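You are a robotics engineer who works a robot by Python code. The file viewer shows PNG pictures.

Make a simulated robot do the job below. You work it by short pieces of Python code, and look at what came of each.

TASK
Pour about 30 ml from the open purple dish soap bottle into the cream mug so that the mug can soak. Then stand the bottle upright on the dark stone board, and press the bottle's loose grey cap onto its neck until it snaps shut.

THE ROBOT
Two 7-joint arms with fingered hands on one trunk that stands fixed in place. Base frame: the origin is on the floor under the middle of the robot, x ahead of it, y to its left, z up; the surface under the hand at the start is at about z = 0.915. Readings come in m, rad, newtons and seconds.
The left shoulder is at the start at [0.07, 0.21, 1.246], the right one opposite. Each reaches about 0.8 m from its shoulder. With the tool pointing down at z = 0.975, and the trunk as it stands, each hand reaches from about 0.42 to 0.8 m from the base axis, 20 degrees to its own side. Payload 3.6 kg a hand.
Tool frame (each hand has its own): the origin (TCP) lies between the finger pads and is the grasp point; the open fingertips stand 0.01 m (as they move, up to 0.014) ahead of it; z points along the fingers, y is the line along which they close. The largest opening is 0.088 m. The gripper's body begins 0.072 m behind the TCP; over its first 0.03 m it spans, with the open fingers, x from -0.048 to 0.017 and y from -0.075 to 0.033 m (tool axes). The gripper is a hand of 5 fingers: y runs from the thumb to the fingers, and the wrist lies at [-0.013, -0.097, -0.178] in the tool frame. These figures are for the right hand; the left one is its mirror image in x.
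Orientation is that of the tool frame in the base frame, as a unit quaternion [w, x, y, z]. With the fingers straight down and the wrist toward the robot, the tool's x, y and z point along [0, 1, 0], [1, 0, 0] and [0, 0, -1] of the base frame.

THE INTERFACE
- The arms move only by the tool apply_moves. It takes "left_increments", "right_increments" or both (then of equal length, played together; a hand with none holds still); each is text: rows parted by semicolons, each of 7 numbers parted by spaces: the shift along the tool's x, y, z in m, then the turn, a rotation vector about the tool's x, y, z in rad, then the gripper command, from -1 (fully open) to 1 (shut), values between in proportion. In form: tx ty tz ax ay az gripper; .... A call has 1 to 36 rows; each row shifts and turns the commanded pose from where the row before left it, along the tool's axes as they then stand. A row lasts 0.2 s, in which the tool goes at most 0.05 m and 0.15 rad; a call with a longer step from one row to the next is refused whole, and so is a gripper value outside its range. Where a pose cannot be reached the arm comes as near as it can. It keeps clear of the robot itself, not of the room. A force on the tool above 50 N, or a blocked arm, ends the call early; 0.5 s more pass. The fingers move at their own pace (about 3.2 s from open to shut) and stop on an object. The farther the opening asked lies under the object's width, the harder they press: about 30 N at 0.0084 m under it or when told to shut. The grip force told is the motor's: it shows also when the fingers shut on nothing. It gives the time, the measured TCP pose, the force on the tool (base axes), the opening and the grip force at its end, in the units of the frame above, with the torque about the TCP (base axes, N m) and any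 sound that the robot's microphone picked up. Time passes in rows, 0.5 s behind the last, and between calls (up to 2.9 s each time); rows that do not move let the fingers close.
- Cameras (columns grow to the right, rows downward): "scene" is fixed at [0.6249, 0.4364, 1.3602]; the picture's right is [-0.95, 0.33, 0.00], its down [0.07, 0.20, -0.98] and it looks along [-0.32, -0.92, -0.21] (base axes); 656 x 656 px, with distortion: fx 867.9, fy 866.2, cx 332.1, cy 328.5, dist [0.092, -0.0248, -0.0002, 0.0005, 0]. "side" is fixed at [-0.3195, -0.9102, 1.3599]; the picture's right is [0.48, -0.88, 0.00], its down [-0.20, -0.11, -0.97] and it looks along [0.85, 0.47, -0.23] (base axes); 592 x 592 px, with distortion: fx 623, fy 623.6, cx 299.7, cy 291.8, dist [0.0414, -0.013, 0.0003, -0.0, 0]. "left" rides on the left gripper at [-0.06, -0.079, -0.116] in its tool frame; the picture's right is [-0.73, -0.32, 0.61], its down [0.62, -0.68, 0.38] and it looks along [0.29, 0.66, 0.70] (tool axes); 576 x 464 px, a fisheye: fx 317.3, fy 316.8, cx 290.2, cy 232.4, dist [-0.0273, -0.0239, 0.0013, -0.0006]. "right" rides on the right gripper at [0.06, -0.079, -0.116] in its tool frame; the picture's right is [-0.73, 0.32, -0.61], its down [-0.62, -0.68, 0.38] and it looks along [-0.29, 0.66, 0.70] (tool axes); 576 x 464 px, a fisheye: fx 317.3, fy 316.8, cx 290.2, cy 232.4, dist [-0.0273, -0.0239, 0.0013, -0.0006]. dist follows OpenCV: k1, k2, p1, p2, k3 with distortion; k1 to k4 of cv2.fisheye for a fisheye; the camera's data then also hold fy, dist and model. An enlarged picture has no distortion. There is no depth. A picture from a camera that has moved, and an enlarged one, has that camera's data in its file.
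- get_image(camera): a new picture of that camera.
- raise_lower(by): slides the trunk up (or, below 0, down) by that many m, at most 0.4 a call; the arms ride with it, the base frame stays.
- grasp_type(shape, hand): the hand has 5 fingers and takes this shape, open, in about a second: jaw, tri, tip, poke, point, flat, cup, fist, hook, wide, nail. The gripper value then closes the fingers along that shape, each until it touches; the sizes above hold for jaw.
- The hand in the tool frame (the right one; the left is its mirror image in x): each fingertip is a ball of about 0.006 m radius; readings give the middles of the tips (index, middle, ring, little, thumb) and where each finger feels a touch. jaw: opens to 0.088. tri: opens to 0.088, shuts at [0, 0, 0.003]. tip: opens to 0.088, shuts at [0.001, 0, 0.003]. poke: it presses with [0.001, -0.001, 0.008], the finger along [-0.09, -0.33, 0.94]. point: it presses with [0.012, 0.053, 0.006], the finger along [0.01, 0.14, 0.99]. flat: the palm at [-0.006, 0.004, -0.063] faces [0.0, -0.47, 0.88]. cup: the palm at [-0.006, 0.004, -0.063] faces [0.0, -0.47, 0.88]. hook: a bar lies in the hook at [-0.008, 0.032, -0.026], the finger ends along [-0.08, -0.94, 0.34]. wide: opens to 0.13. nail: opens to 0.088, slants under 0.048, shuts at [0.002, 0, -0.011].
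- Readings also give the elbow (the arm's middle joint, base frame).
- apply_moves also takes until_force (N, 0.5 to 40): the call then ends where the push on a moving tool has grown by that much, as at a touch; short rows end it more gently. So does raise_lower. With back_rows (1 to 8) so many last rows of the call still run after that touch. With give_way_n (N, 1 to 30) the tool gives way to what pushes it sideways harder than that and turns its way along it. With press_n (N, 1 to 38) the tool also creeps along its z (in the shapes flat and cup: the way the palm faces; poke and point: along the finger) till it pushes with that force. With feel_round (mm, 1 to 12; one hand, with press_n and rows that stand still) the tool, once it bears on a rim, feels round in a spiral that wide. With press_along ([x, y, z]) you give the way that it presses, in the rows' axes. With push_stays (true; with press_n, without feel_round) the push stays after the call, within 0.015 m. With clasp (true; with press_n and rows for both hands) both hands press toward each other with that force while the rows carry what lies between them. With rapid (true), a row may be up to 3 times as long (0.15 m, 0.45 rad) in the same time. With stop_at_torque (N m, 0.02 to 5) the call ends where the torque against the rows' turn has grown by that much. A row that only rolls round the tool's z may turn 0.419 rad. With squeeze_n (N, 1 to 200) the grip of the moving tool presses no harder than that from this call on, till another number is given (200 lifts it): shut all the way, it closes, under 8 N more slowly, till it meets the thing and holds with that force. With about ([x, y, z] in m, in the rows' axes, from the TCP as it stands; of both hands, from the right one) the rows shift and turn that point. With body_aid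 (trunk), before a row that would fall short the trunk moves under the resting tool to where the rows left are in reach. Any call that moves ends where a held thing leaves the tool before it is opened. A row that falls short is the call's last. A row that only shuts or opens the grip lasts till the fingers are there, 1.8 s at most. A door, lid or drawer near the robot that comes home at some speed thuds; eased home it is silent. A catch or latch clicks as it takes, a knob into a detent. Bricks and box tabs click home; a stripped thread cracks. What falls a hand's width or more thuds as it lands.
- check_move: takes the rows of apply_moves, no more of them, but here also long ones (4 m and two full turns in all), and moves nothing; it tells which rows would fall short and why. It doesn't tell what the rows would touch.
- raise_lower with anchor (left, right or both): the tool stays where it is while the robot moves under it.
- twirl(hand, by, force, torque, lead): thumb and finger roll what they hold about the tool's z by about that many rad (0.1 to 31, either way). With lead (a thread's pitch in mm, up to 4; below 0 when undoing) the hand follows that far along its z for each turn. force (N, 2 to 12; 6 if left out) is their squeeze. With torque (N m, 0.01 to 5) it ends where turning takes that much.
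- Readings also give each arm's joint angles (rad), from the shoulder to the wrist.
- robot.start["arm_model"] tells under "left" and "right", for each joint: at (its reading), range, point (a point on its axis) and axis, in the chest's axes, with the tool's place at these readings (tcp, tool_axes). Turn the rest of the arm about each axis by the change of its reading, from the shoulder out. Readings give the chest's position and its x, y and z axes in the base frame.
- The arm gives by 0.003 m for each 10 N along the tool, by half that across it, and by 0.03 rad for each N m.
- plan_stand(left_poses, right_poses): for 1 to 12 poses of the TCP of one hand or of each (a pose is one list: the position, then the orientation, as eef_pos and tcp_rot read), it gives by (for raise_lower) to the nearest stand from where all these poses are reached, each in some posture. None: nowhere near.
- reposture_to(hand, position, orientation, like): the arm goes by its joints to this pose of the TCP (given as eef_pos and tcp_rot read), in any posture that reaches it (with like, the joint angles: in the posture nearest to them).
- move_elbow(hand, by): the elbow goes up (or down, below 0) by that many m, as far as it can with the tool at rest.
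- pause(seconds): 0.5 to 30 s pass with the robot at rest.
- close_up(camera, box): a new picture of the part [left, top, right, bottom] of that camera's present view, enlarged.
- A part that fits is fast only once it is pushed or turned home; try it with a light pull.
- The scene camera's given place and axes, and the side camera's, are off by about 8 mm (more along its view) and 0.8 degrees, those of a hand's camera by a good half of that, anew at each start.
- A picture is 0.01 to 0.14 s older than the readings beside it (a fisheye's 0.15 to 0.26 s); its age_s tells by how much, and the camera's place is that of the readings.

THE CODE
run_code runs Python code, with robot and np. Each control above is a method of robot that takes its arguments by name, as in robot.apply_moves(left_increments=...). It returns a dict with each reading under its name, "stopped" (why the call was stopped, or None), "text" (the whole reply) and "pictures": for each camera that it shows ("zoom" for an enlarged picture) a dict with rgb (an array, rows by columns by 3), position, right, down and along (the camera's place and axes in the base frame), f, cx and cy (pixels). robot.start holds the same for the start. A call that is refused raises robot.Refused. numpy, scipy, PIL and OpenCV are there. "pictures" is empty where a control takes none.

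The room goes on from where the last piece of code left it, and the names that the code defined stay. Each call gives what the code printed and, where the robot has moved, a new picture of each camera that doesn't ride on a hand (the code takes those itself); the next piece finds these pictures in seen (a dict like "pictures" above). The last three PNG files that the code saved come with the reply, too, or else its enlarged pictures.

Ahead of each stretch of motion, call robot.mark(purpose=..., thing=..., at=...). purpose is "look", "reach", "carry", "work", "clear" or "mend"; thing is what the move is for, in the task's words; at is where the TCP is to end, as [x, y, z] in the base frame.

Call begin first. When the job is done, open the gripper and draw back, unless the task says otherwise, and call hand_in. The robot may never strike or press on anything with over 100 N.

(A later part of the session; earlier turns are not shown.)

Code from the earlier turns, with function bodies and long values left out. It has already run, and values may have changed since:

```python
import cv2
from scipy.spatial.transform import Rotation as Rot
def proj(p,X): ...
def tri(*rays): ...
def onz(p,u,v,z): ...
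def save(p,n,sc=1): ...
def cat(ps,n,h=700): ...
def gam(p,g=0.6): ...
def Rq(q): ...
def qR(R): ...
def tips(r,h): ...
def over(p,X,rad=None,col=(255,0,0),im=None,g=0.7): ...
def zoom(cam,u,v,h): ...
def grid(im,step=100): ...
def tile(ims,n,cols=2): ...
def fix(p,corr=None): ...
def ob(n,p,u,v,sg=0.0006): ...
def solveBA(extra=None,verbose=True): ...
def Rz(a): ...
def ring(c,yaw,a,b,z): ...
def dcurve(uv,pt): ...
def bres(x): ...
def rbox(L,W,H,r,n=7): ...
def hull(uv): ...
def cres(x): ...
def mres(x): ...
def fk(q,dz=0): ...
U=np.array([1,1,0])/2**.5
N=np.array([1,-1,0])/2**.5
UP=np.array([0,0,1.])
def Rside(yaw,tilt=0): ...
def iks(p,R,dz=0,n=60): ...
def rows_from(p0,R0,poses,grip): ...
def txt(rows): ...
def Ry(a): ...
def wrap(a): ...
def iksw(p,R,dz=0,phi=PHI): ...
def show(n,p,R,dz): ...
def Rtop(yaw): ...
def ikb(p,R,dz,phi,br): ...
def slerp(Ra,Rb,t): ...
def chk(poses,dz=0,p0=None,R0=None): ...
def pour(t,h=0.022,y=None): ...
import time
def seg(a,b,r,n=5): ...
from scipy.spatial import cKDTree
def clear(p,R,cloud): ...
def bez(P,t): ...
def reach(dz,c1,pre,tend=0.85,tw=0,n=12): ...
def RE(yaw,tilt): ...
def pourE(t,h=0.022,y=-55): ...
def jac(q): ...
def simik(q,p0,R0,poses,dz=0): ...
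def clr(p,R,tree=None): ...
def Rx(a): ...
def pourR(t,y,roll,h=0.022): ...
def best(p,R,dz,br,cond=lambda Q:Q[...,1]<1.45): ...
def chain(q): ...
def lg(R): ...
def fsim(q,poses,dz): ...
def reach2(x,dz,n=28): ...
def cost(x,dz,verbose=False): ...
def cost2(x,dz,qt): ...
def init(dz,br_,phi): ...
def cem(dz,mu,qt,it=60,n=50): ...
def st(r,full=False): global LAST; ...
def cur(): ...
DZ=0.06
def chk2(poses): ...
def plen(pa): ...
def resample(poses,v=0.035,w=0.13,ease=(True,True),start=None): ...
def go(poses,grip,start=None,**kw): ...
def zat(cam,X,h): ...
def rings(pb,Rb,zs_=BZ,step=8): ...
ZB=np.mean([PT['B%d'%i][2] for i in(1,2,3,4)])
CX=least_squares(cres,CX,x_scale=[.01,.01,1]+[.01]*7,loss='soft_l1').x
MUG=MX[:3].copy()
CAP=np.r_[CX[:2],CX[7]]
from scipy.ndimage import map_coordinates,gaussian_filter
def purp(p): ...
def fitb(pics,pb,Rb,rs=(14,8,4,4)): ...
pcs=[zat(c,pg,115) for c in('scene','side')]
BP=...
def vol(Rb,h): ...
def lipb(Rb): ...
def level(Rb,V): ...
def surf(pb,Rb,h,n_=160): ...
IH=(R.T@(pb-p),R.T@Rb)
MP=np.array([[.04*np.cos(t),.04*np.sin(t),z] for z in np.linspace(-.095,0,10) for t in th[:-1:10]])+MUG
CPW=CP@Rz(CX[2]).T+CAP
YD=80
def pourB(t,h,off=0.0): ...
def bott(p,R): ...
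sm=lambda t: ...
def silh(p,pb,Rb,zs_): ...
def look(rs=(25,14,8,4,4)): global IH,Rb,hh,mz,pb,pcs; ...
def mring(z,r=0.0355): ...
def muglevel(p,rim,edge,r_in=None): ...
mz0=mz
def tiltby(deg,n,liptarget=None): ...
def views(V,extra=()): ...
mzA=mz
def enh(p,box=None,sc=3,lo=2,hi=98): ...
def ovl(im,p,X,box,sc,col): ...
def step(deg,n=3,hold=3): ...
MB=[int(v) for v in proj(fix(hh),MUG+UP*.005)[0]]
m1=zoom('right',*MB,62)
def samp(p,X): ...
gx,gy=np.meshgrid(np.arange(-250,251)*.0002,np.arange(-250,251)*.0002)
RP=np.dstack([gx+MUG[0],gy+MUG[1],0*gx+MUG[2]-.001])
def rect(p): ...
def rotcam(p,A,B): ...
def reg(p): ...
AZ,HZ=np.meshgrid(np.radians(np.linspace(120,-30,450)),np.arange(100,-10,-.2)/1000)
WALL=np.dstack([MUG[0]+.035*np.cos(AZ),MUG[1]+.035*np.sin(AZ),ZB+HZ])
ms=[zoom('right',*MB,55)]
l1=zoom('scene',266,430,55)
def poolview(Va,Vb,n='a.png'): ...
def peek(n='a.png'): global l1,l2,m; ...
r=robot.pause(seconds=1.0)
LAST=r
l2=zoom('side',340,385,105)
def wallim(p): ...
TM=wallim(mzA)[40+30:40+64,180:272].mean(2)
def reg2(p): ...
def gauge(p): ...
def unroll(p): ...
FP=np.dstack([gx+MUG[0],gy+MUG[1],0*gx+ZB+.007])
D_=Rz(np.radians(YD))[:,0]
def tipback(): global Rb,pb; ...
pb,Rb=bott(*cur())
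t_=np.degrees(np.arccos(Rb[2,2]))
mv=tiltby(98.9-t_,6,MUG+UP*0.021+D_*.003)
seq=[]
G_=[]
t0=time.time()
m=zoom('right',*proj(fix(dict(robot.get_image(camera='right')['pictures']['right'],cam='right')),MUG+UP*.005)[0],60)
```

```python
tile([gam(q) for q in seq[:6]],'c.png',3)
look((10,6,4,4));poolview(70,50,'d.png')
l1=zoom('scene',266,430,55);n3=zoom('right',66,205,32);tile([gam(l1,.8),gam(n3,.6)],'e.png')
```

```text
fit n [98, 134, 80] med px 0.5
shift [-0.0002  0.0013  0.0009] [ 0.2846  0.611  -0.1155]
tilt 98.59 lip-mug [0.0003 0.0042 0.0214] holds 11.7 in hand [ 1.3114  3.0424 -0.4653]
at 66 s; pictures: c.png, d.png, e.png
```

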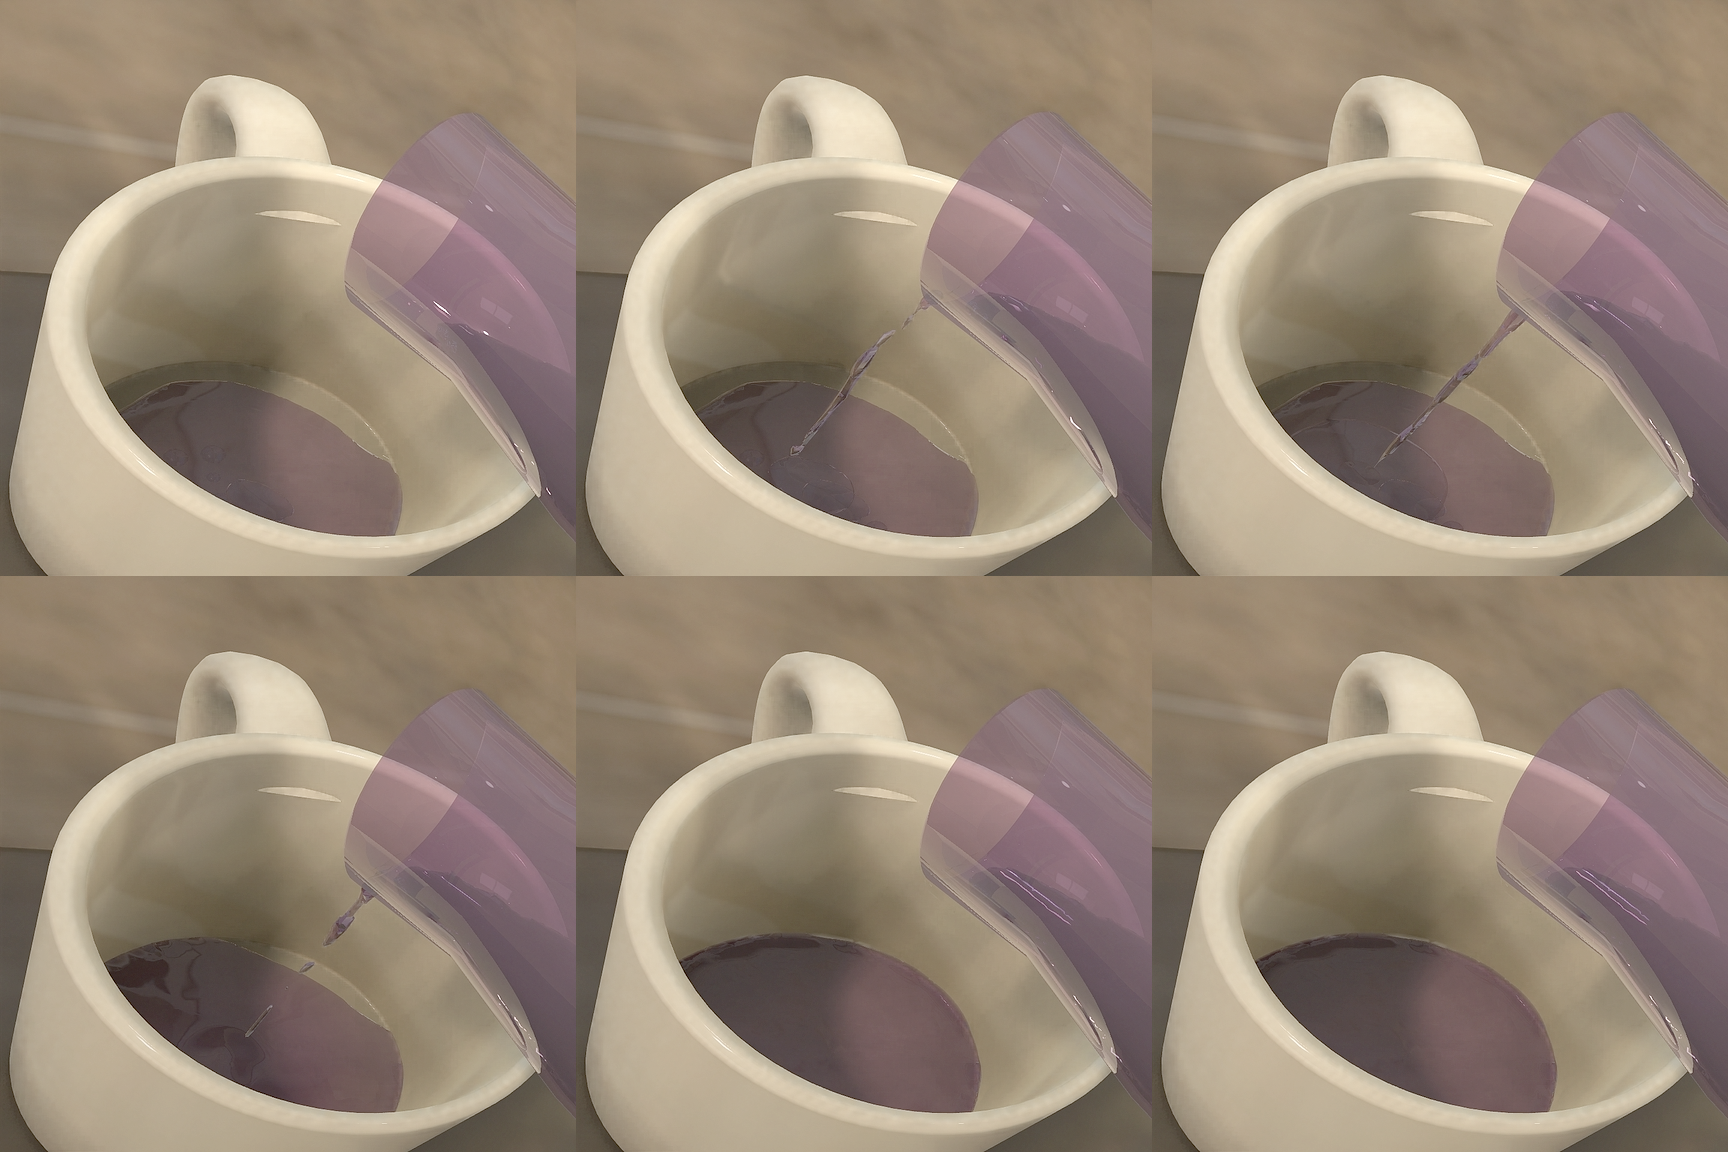

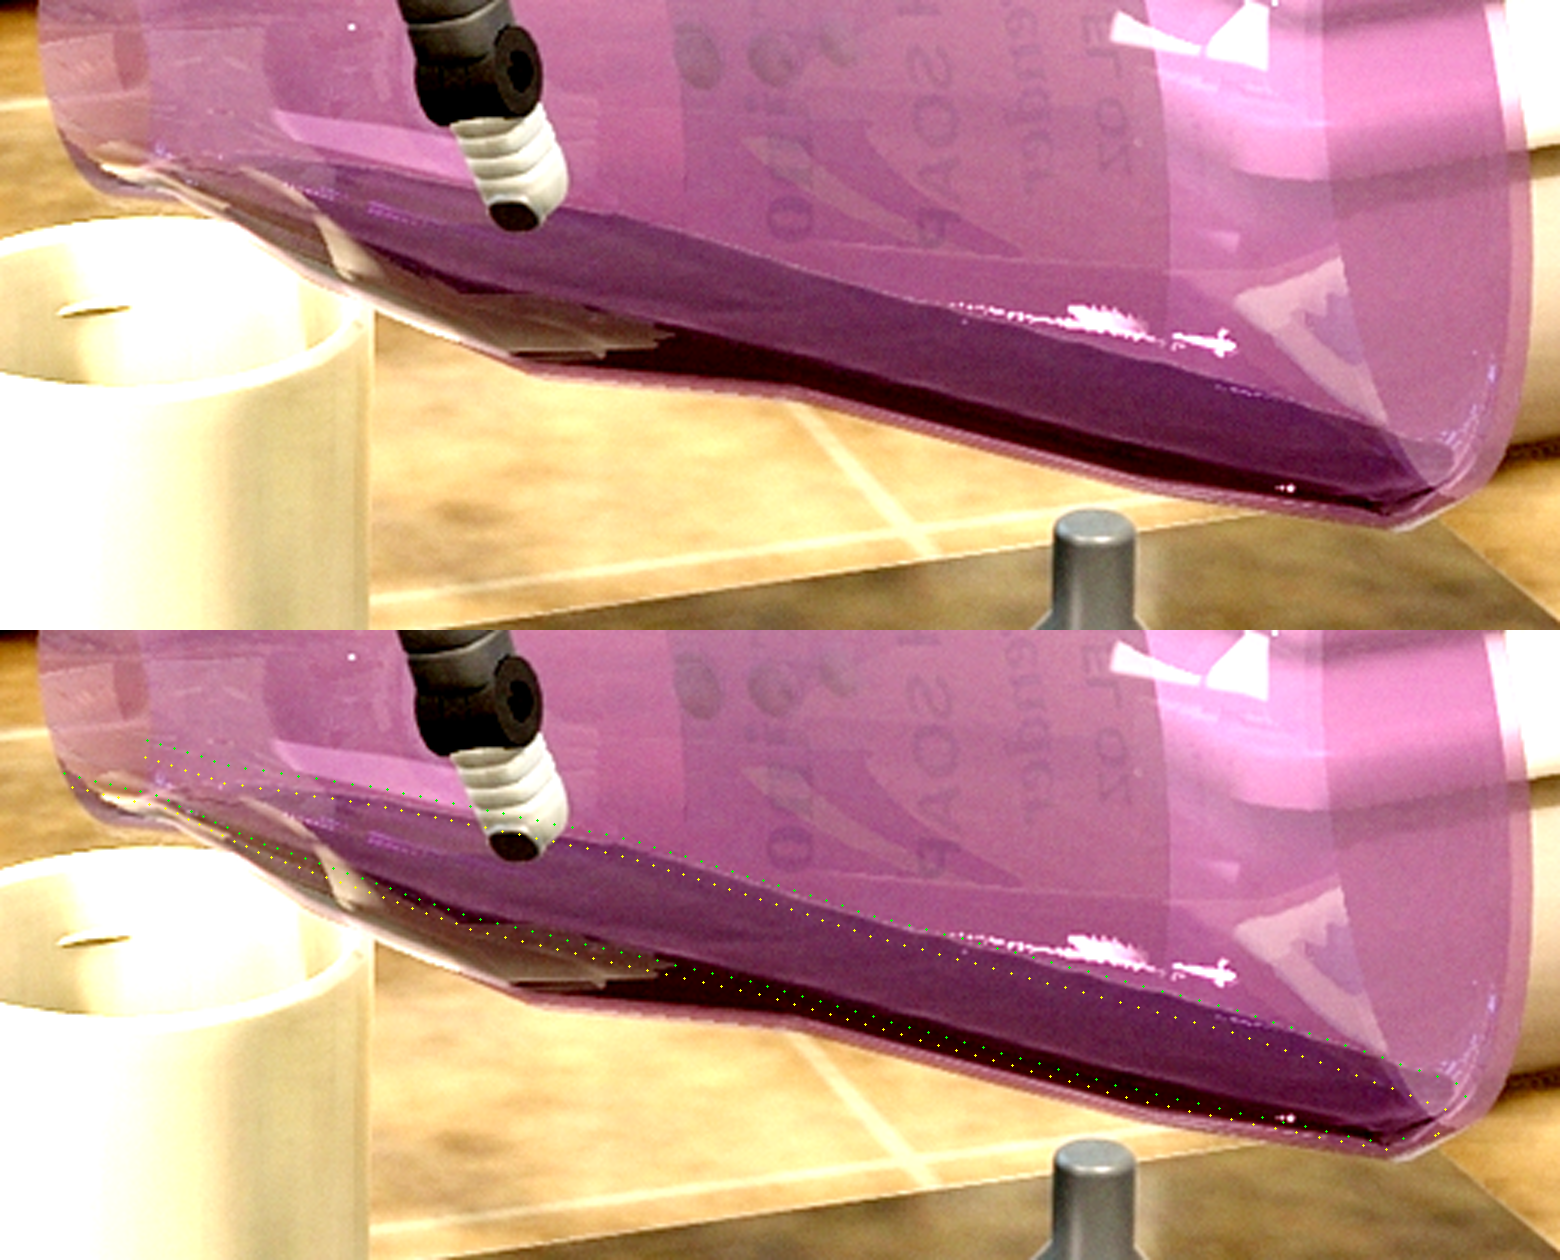

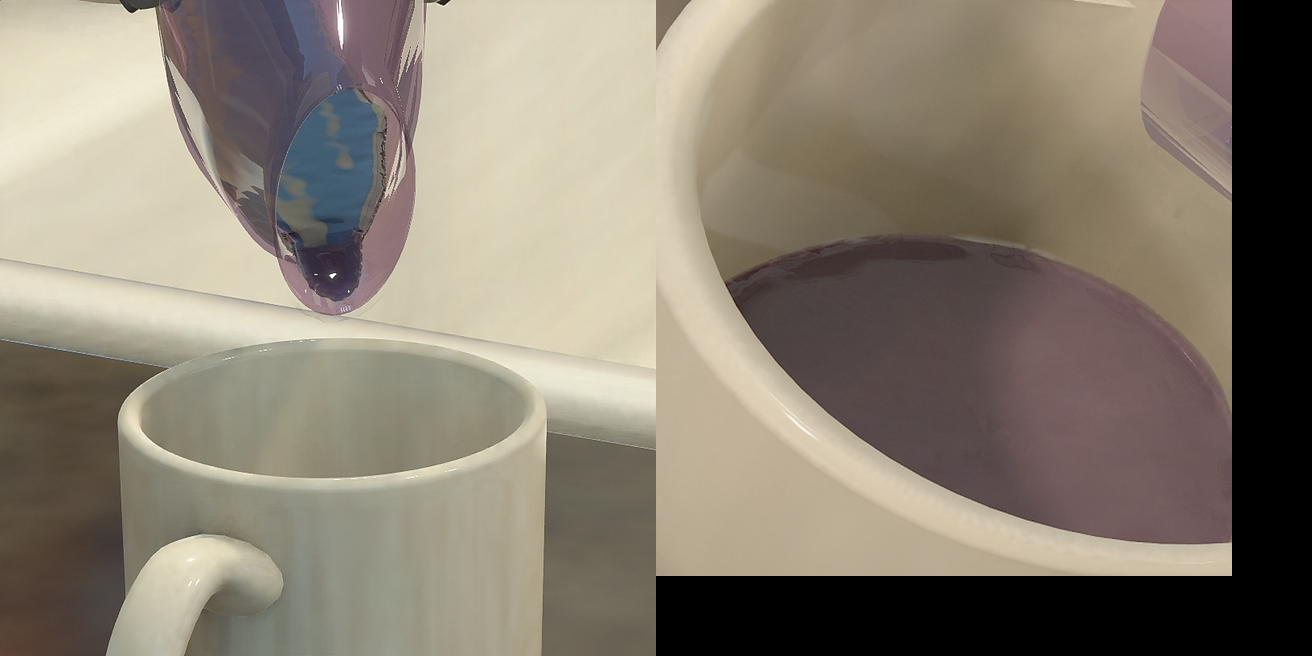

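```python
t_=np.degrees(np.arccos(Rb[2,2]));p,R=cur();lip=pb+Rb@lipb(Rb);ax=np.cross(UP,Rb[:,2]);ax/=np.linalg.norm(ax)
def at_(d):
    Q=Rot.from_rotvec(ax*np.radians(d)).as_matrix();return lip+Q@(p-lip),Q@R
ss=lambda a,b,n:[a+(b-a)*t*t*(3-2*t) for t in np.linspace(0,1,n+1)[1:]]
mv=[at_(d) for d in ss(0,-6.3,3)+[-6.3]*3+ss(-6.3,1.3,6)]
robot.mark(purpose='work',thing='pour soap into the cream mug',at=mv[-1][0].tolist())
go(mv,1)
seq=[];G_=[]
for k in range(14):
    m=zoom('right',*MB,58);seq.append(m);z_,fl,c=gauge(m);G_.append(z_);print(k,round(z_,1),round(fl,1),round(c,2))
    base=np.clip(G_[0],8.2,9.5);rate=min(2.0,z_-G_[-2]) if k else 0
    if z_+1.2*max(rate,0)+0.2>=base+4.2: print('enough');tipback();break
    if k>=4 and np.ptp(G_[-3:])<0.15: print('no change');break
tile([gam(q) for q in seq[:6]],'c.png',3)
m=zoom('right',*proj(fix(dict(robot.get_image(camera='right')['pictures']['right'],cam='right')),MUG+UP*.005)[0],60);print(gauge(m))
tile([gam(m),unroll(seq[0]),unroll(m)],'b.png',3)
```

```text
stopped None
t: 68.3
right_eef_pos: [0.3642, -0.5653, 1.0896]
right_tcp_rot: [0.102, 0.75, 0.651, -0.061]
right_force: [-0.2, -0.2, -1.5]
right_wrist_torque: [0.0, -0.01, 0.0]
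right_opening: 0.0389
right_gripper_force: 23.9
right_shape: jaw
right_fingertips: [[0.0044, 0.0277, 0.0027], [-0.0088, 0.0294, 0.0023], [-0.0228, 0.0278, 0.0002], [-0.0369, 0.0279, -0.0104], [-0.0006, -0.029, 0.0025]]
right_touch: [[0.0054, 0.025, 0.0049], [-0.0097, 0.0247, 0.0035], [-0.0231, 0.0256, -0.0004], [-0.0364, 0.025, -0.0095], [0.0001, -0.0272, 0.0014]]
right_joint angles: [-0.829, 1.007, 1.007, 2.025, 0.995, -1.107, 0.059]
right_elbow: [-0.0251, -0.4843, 1.1971]
right joints allow a turn about the tool's z of: [0.698, -1.222]
trunk travel left (down, up): [-0.841, 0.099]
chest position: [0.0013, -0.0031, 1.3051]
chest axes: [[1.0, 0.0, -0.0016], [0.0, 1.0, 0.0019], [0.0016, -0.0019, 1.0]]
err [-0.0026  0.0003  0.0019] [ 0.1631  0.18   -0.0838]
0 9.2 10.8 0.95
1 9.3 10.6 0.95
2 10.0 11.0 0.95
3 11.2 12.0 0.95
4 11.8 12.0 0.95
5 12.4 12.0 0.95
6 12.8 12.0 0.95
enough
stopped None
t: 74.9
right_eef_pos: [0.3677, -0.5724, 1.074]
right_tcp_rot: [0.04, 0.756, 0.653, 0.018]
right_force: [0.3, -0.7, -0.7]
right_mean force: [0.13, -0.03, -0.92]
right_wrist_torque: [0.01, -0.05, 0.04]
right_opening: 0.0385
right_gripper_force: 24.1
right_shape: jaw
right_fingertips: [[0.0044, 0.0277, 0.0027], [-0.0101, 0.0291, 0.003], [-0.0228, 0.0278, 0.0002], [-0.0369, 0.0279, -0.0104], [-0.0006, -0.029, 0.0025]]
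right_touch: [[0.0052, 0.0253, 0.003], [-0.0092, 0.0248, 0.0031], [-0.0226, 0.0252, 0.0006], [-0.0358, 0.0251, -0.0092], [-0.0003, -0.0265, 0.0022]]
right_joint angles: [-0.801, 1.004, 0.991, 1.873, 1.234, -1.044, -0.045]
right_elbow: [-0.0242, -0.4819, 1.1939]
right joints allow a turn about the tool's z of: [1.047, -1.222]
trunk travel left (down, up): [-0.841, 0.099]
chest position: [0.0013, -0.0032, 1.3052]
chest axes: [[1.0, 0.0, -0.0016], [0.0, 1.0, 0.002], [0.0016, -0.002, 1.0]]
err [ 0.0015 -0.0007  0.0006] [-0.5137 -0.2159  0.1841]
(np.float64(14.19999999999878), np.float64(11.99999999999875), np.float32(0.8898053))
at 77 s; pictures: scene, side, c.png, b.png
```

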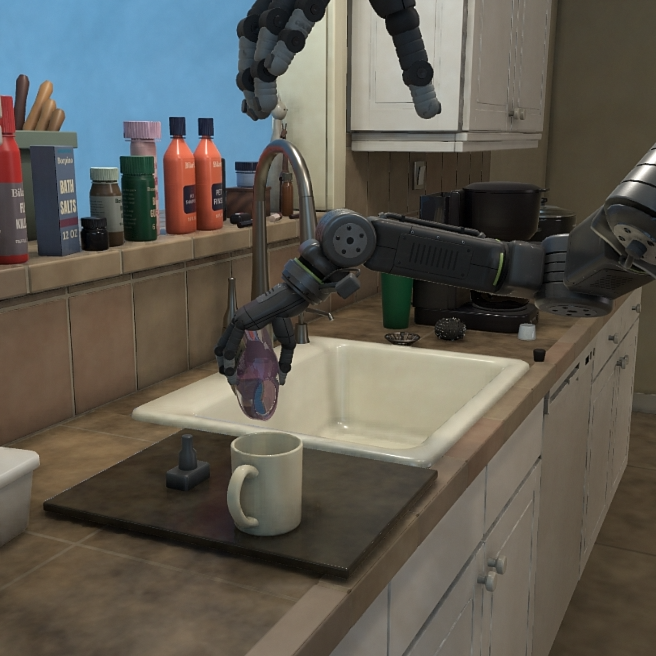

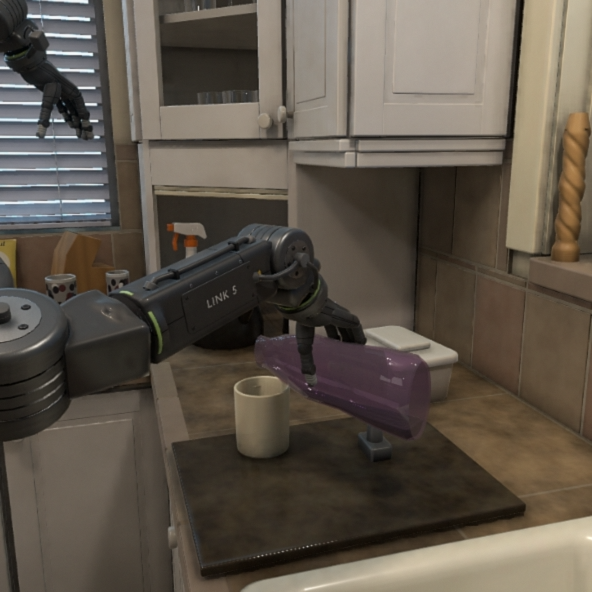

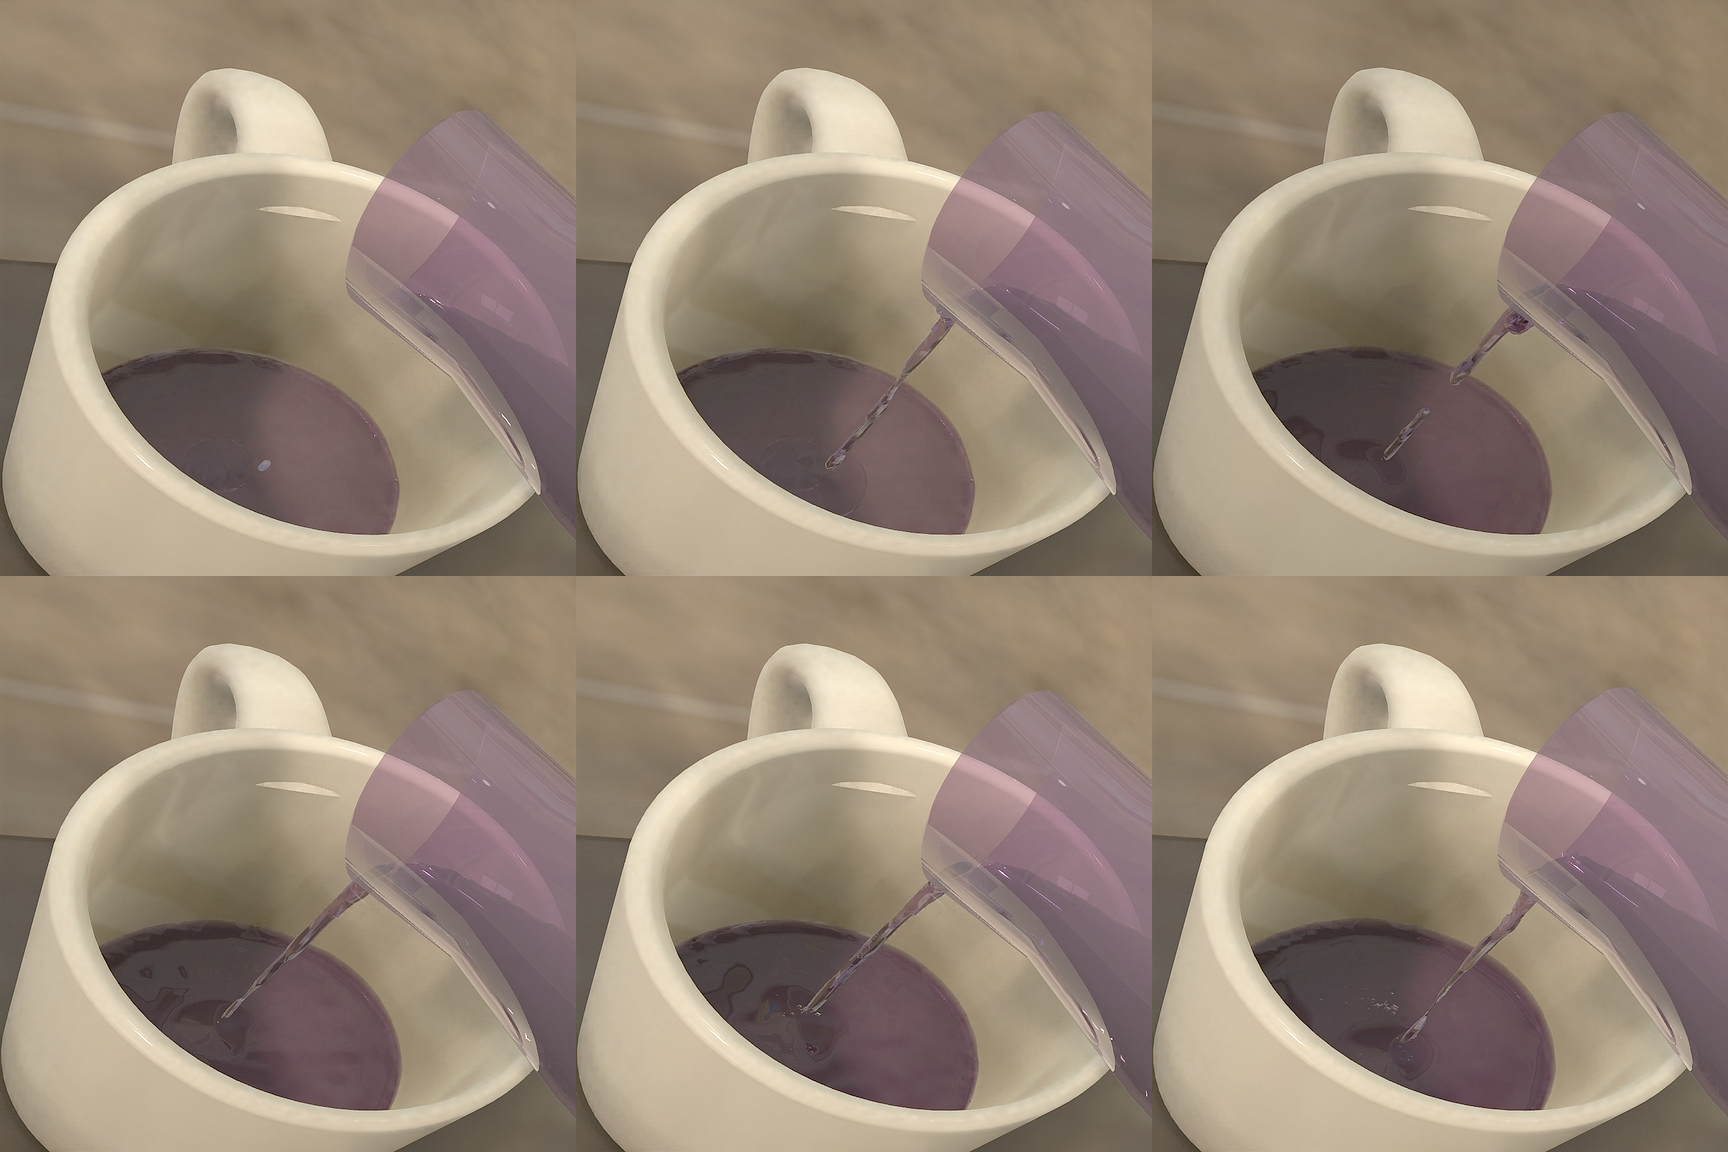

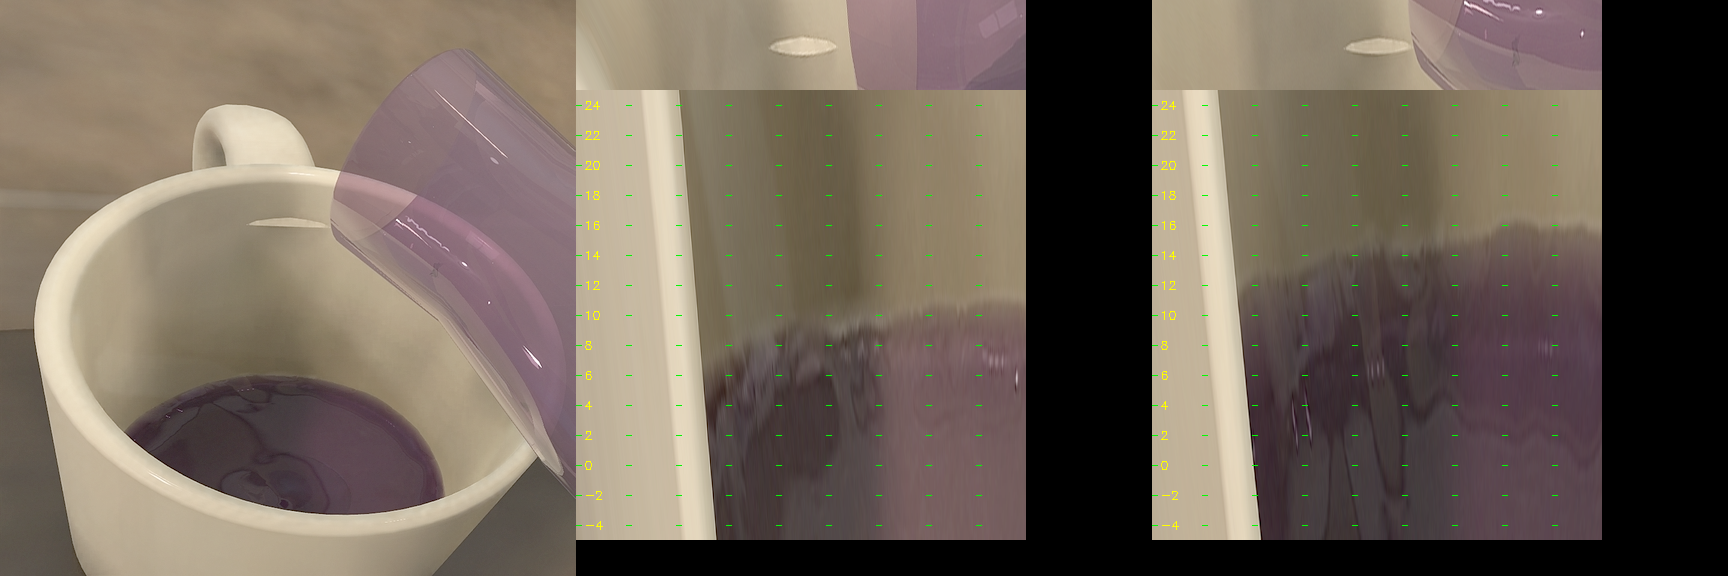

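```python
look((10,6,4,4))
bx=[50,260,570,500];im=enh(pcs[1],bx,3,2,85)
im2=ovl(ovl(im,pcs[1],surf(pb,Rb,level(Rb,55),80),bx,3,(0,255,0)),pcs[1],surf(pb,Rb,level(Rb,40),80),bx,3,(255,255,0))
save(np.vstack([im,im2]),'a.png')
l1=zoom('scene',266,430,55);print(gauge(mz));tile([gam(mz),gam(l1,.8),unroll(mz)],'b.png',3)
```

```text
fit n [103, 150, 82] med px 0.51
shift [ 0.0009 -0.0001 -0.004 ] [ 0.4785 -0.9882 -0.0361]
tilt 87.59 lip-mug [0.003  0.0032 0.0295] holds 234.5 in hand [ 0.4     3.6507 -0.3859]
(np.float64(13.999999999998778), np.float64(11.99999999999875), np.float32(0.89091957))
at 78 s; pictures: a.png, b.png
```

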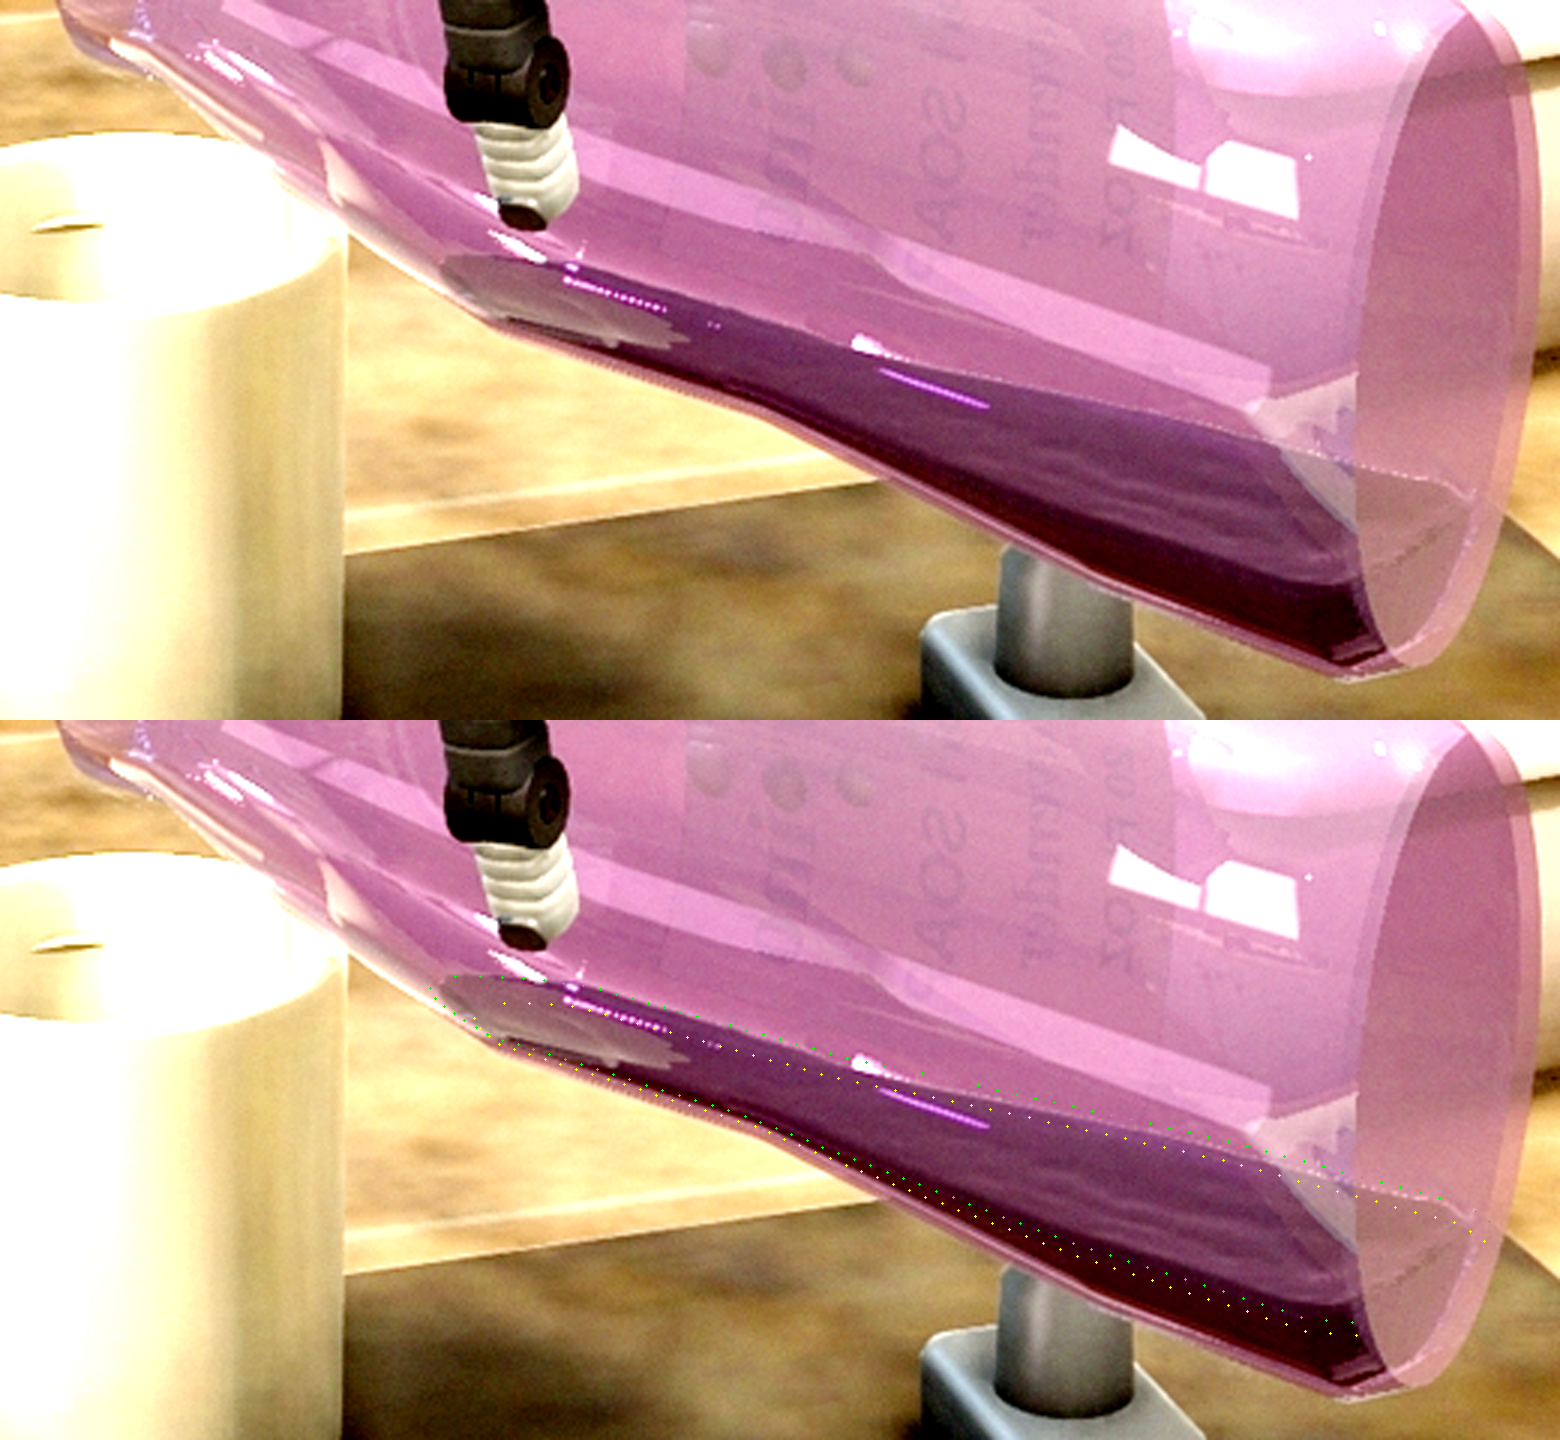

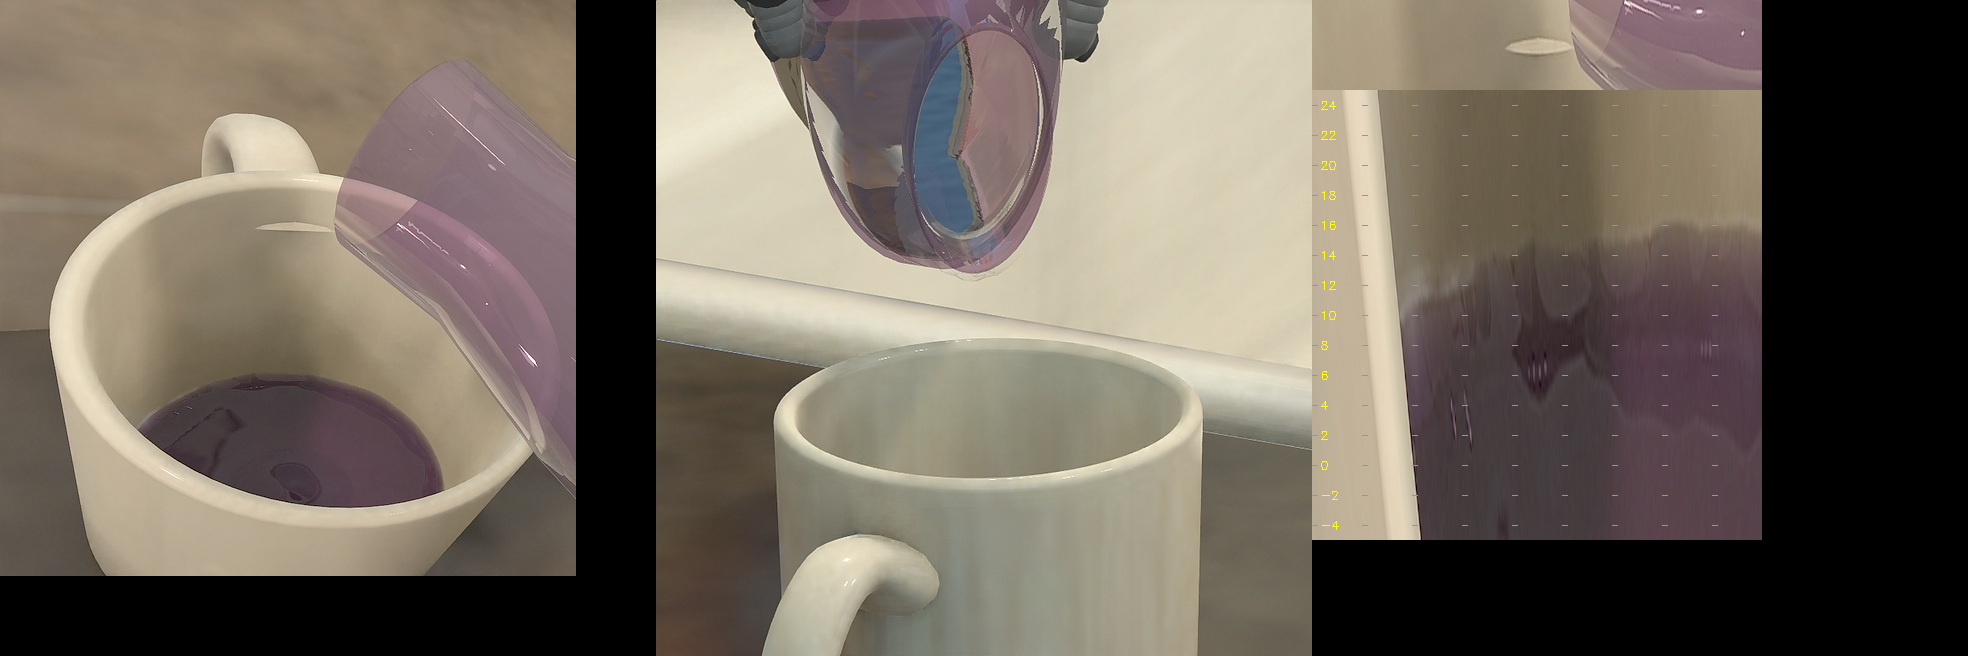

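```python
YS=np.radians(15);BS=-0.232*U+0.70*N+UP*ZB
def standpose(h):
    R=Rz(YS)@IH[1].T;return BS+UP*h-R@IH[0],R
def backpath():
    p,R=cur();pe,Re=standpose(0.012);lip=pb+Rb@lipb(Rb);ax=np.cross(UP,Rb[:,2]);ax/=np.linalg.norm(ax)
    Q=Rot.from_rotvec(-ax*np.radians(35)).as_matrix();Rm=Q@R
    return resample([(bez([p,p+UP*.025+D_*.01,pe+UP*.05,pe],t),slerp(slerp(R,Rm,t),slerp(Rm,Re,t),t)) for t in np.linspace(0,1,41)[1:]],v=0.012,w=0.095)
bk=backpath();tr=cKDTree(np.vstack([MP,CPW]));print(len(bk))
for a,b in bk[::2]+bk[-1:]:
    q,Rq_=bott(a,b);W=BP@Rq_.T+q
    print(a.round(3),'tilt %.0f'%np.degrees(np.arccos(min(1,Rq_[2,2]))),'low %.3f obst %.3f hand %.3f'%(W[:,2].min()-ZB,tr.query(W)[0].min(),clr(a,b,tr)))
ps_,Rs_=standpose(0);Rc=Rtop(CX[2]);pc=CAP+UP*.015+Rc[:,0]*.003
B1=BP@Rz(YS).T+BS;tr2=cKDTree(np.vstack([MP,B1]))
def un(u,n,z): return u*U+n*N+z*UP
from scipy.interpolate import CubicSpline
def spl(P,n=60):
    P=np.array(P);d=np.r_[0,np.cumsum(np.linalg.norm(np.diff(P,axis=0),axis=1))];d/=d[-1];return CubicSpline(d,P,bc_type='natural')(np.linspace(0,1,n+1)[1:])
def lowroute(ps_,Rs_):
    P=spl([ps_,ps_-Rs_[:,2]*.035+UP*.012,ps_-Rs_[:,2]*.072+UP*.03-Rs_[:,1]*.012,un(-.285,.615,1.11),un(-.21,.575,1.11),un(-.12,.62,1.10),un(-.10,.715,1.06),pc+UP*.05+U*.002])
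    t=np.linspace(0,1,61)[1:];a=sm((t-.1)/.7);return [(p,slerp(Rs_,Rc,x*x*(3-2*x))) for p,x in zip(P,a)]
lr=lowroute(ps_,Rs_);print('low',np.round([clr(*a,tr2) for a in lr[::3]],3),np.linalg.norm(np.diff([a for a,b in lr],axis=0),axis=1).sum(),clr(pc,Rc,tr2))
Rn=Rtop(YS);pn=BS+UP*.248
tail=[(pc,Rc),(pc+UP*.15,Rc),(pc+UP*.28,slerp(Rc,Rn,.5)),(pn+UP*.045,Rn),(pn-UP*.01,Rn),(pn+UP*.09,Rn)]
print(chk2(bk[3::4]+[(ps_,Rs_)]+lr[4::5]+tail))
print(simik(np.array(LAST['right_joint angles']),*cur(),bk[3::4]+[(ps_,Rs_)]+lr[4::5]+tail,DZ).round(2))
```

```text
22
[ 0.368 -0.572  1.076] tilt 86 low 0.080 obst 0.019 hand 0.082
[ 0.366 -0.575  1.086] tilt 76 low 0.072 obst 0.036 hand 0.091
[ 0.361 -0.585  1.095] tilt 66 low 0.063 obst 0.055 hand 0.100
[ 0.355 -0.599  1.101] tilt 57 low 0.055 obst 0.074 hand 0.109
[ 0.349 -0.613  1.105] tilt 48 low 0.047 obst 0.089 hand 0.119
[ 0.344 -0.626  1.106] tilt 40 low 0.040 obst 0.090 hand 0.128
[ 0.339 -0.637  1.105] tilt 32 low 0.033 obst 0.086 hand 0.134
[ 0.335 -0.646  1.102] tilt 24 low 0.027 obst 0.079 hand 0.136
[ 0.333 -0.653  1.097] tilt 16 low 0.022 obst 0.070 hand 0.135
[ 0.331 -0.657  1.09 ] tilt 8 low 0.017 obst 0.059 hand 0.132
[ 0.33  -0.658  1.082] tilt 1 low 0.013 obst 0.047 hand 0.127
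[ 0.33  -0.658  1.08 ] tilt 0 low 0.012 obst 0.044 hand 0.126
low [0.012 0.019 0.026 0.03  0.03  0.031 0.031 0.035 0.04  0.043 0.041 0.037 0.036 0.038 0.041 0.046 0.044 0.044 0.046 0.039] 0.49077495894624684 0.019571174676331494
every row is in reach
[[-0.73  0.99  1.03  1.7   1.53 -1.1  -0.14 -0.02 -0.48  1.18  0.    0.31]
 [-0.63  0.92  1.07  1.51  1.75 -1.14 -0.16 -0.02 -0.47  1.16  0.    0.28]
 [-0.54  0.81  1.11  1.41  1.86 -1.08 -0.09 -0.02 -0.45  1.13  0.    0.28]
 [-0.47  0.67  1.13  1.42  1.9  -0.94  0.04 -0.02 -0.42  1.1   0.    0.35]
 [-0.42  0.5   1.11  1.51  1.87 -0.71  0.2  -0.02 -0.38  1.07  0.    0.5 ]
 [-0.38  0.43  1.09  1.51  1.87 -0.64  0.21 -0.02 -0.36  1.05  0.    0.74]
 [-0.45  0.44  1.18  1.52  1.91 -0.71  0.22 -0.04 -0.36  1.06  0.    0.7 ]
 [-0.55  0.42  1.27  1.58  1.93 -0.76  0.26 -0.06 -0.36  1.07  0.    0.6 ]
 [-0.7   0.37  1.31  1.75  1.88 -0.77  0.31 -0.1  -0.35  1.09  0.    0.46]
 [-0.86  0.34  1.3   1.95  1.72 -0.74  0.42 -0.14 -0.34  1.12  0.    0.3 ]
 [-1.01  0.42  1.26  2.14  1.42 -0.73  0.66 -0.15 -0.36  1.15  0.    0.15]
 [-1.06  0.59  1.23  2.26  1.09 -0.89  0.92 -0.13 -0.4   1.18  0.    0.09]
 [-1.07  0.86  1.17  2.26  0.92 -1.09  1.06 -0.08 -0.46  1.21  0.    0.08]
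 [-1.07  1.12  1.11  2.14  0.87 -1.2   1.1  -0.02 -0.5   1.24  0.    0.08]
 [-1.08  1.32  1.04  1.97  0.89 -1.19  1.08  0.03 -0.51  1.27  0.    0.07]
 [-1.1   1.44  0.96  1.79  0.92 -1.07  1.07  0.06 -0.52  1.28  0.    0.05]
 [-1.15  1.53  0.87  1.65  0.94 -0.92  1.1   0.09 -0.52  1.29  0.    0.  ]
 [-1.15  1.63  0.7   1.52  0.96 -0.74  1.18  0.11 -0.51  1.3   0.    0.  ]
 [-1.15  1.8   0.4   1.43  0.89 -0.51  1.47  0.15 -0.51  1.31  0.    0.  ]
 [-0.64  1.48  0.62  1.61  1.01 -1.1   0.89  0.08 -0.52  1.28  0.    0.09]
 [-0.1   1.72  0.25  1.57  1.16 -1.41  1.08  0.1  -0.51  1.36  0.    0.01]
 [ 0.65  2.05 -0.75  1.72  1.33 -1.24  1.27  0.01 -0.49  1.42  0.    0.  ]
 [ 0.64  2.02 -0.89  1.77  1.24 -1.13  1.38  0.02 -0.5   1.41  0.    0.21]
 [ 0.63  2.06 -0.61  1.66  1.38 -1.34  1.18  0.01 -0.49  1.42  0.    0.08]]
at 78 s; pictures: scene, side
```

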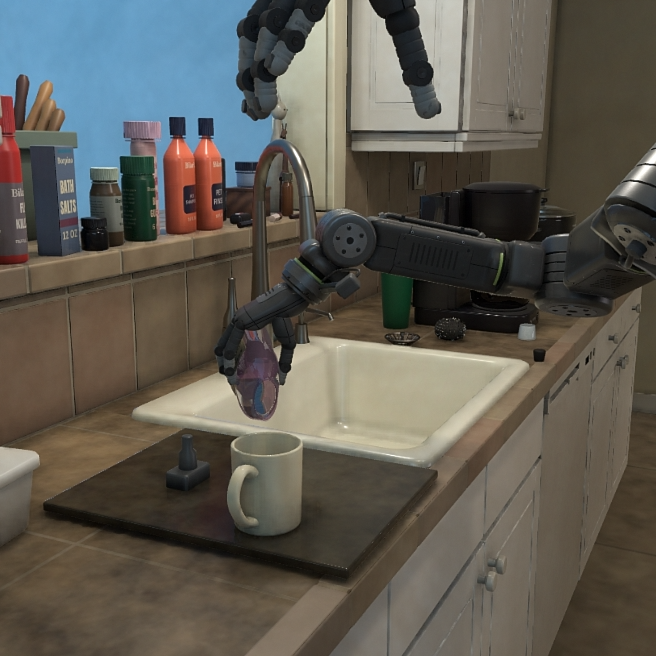

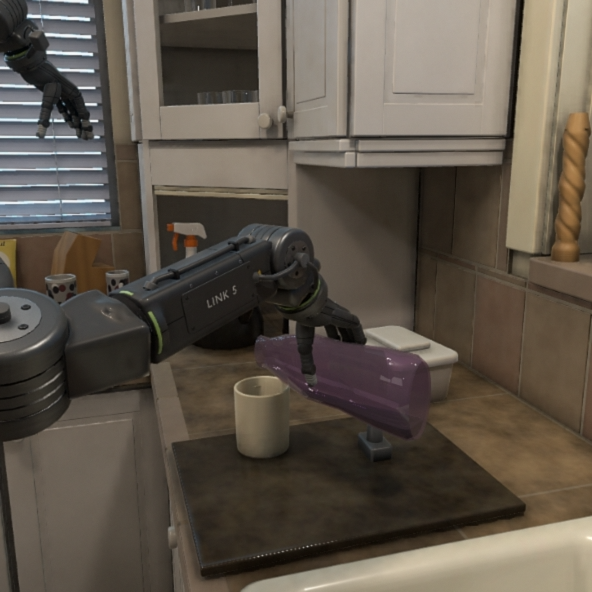

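```python
robot.mark(purpose='carry',thing='purple dish soap bottle',at=ps_.tolist())
go(bk,1)
def look2():
    global IH,pb,Rb,pcs,hh
    p,R=cur();pb,Rb=bott(p,R);c=pb+Rb@[0,0,.125]
    hh=robot.get_image(camera='right')['pictures']['right'];hh['cam']='right'
    pcs=[zat('scene',c,110),zat('side',c,115)]
    a,b=fitb(pcs+[hh],pb,Rb,(20,12,6,4,4));print('shift',a-pb,np.degrees(lg(b@Rb.T)));pb,Rb=a,b
    IH=(R.T@(pb-p),R.T@Rb);print('base-BS',pb-BS,'rot',np.degrees(lg(Rb@Rz(YS).T)))
look2()
tile([over(fix(q),rings(pb,Rb)) for q in pcs+[hh]],'a.png',3)
```

```text
stopped None
t: 82.7
right_eef_pos: [0.3309, -0.6582, 1.0795]
right_tcp_rot: [-0.088, 0.722, 0.109, 0.677]
right_force: [0.8, 0.4, 0.4]
right_wrist_torque: [0.0, 0.02, 0.02]
right_opening: 0.0385
right_gripper_force: 24.0
right_shape: jaw
right_fingertips: [[0.0044, 0.0277, 0.0027], [-0.0101, 0.0291, 0.003], [-0.0225, 0.0296, 0.0003], [-0.0369, 0.0279, -0.0104], [-0.0008, -0.0288, 0.0019]]
right_touch: [[0.0053, 0.0244, 0.0022], [-0.0094, 0.0247, 0.0031], [-0.0233, 0.0244, 0.0003], [-0.0362, 0.0245, -0.0089], [-0.0006, -0.0258, 0.0022]]
right_joint angles: [-0.405, 0.442, 1.094, 1.555, 1.848, -0.625, 0.265]
right_elbow: [-0.0226, -0.3679, 1.0541]
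right joints allow a turn about the tool's z of: [2.094, -1.047]
trunk travel left (down, up): [-0.841, 0.099]
chest position: [0.0012, -0.0014, 1.3066]
chest axes: [[1.0, 0.0, -0.0014], [0.0, 1.0, 0.0017], [0.0014, -0.0017, 1.0]]
err [ 0.0006 -0.     -0.0001] [ 0.0455  0.1202 -0.0971]
fit n [119, 68, 108] med px 0.84
shift [-0.003   0.0017 -0.0032] [-0.1398  1.0551  0.9179]
base-BS [-0.0027  0.0018  0.0087] rot [-0.0962  1.1755  0.8202]
at 83 s; pictures: scene, side, a.png
```

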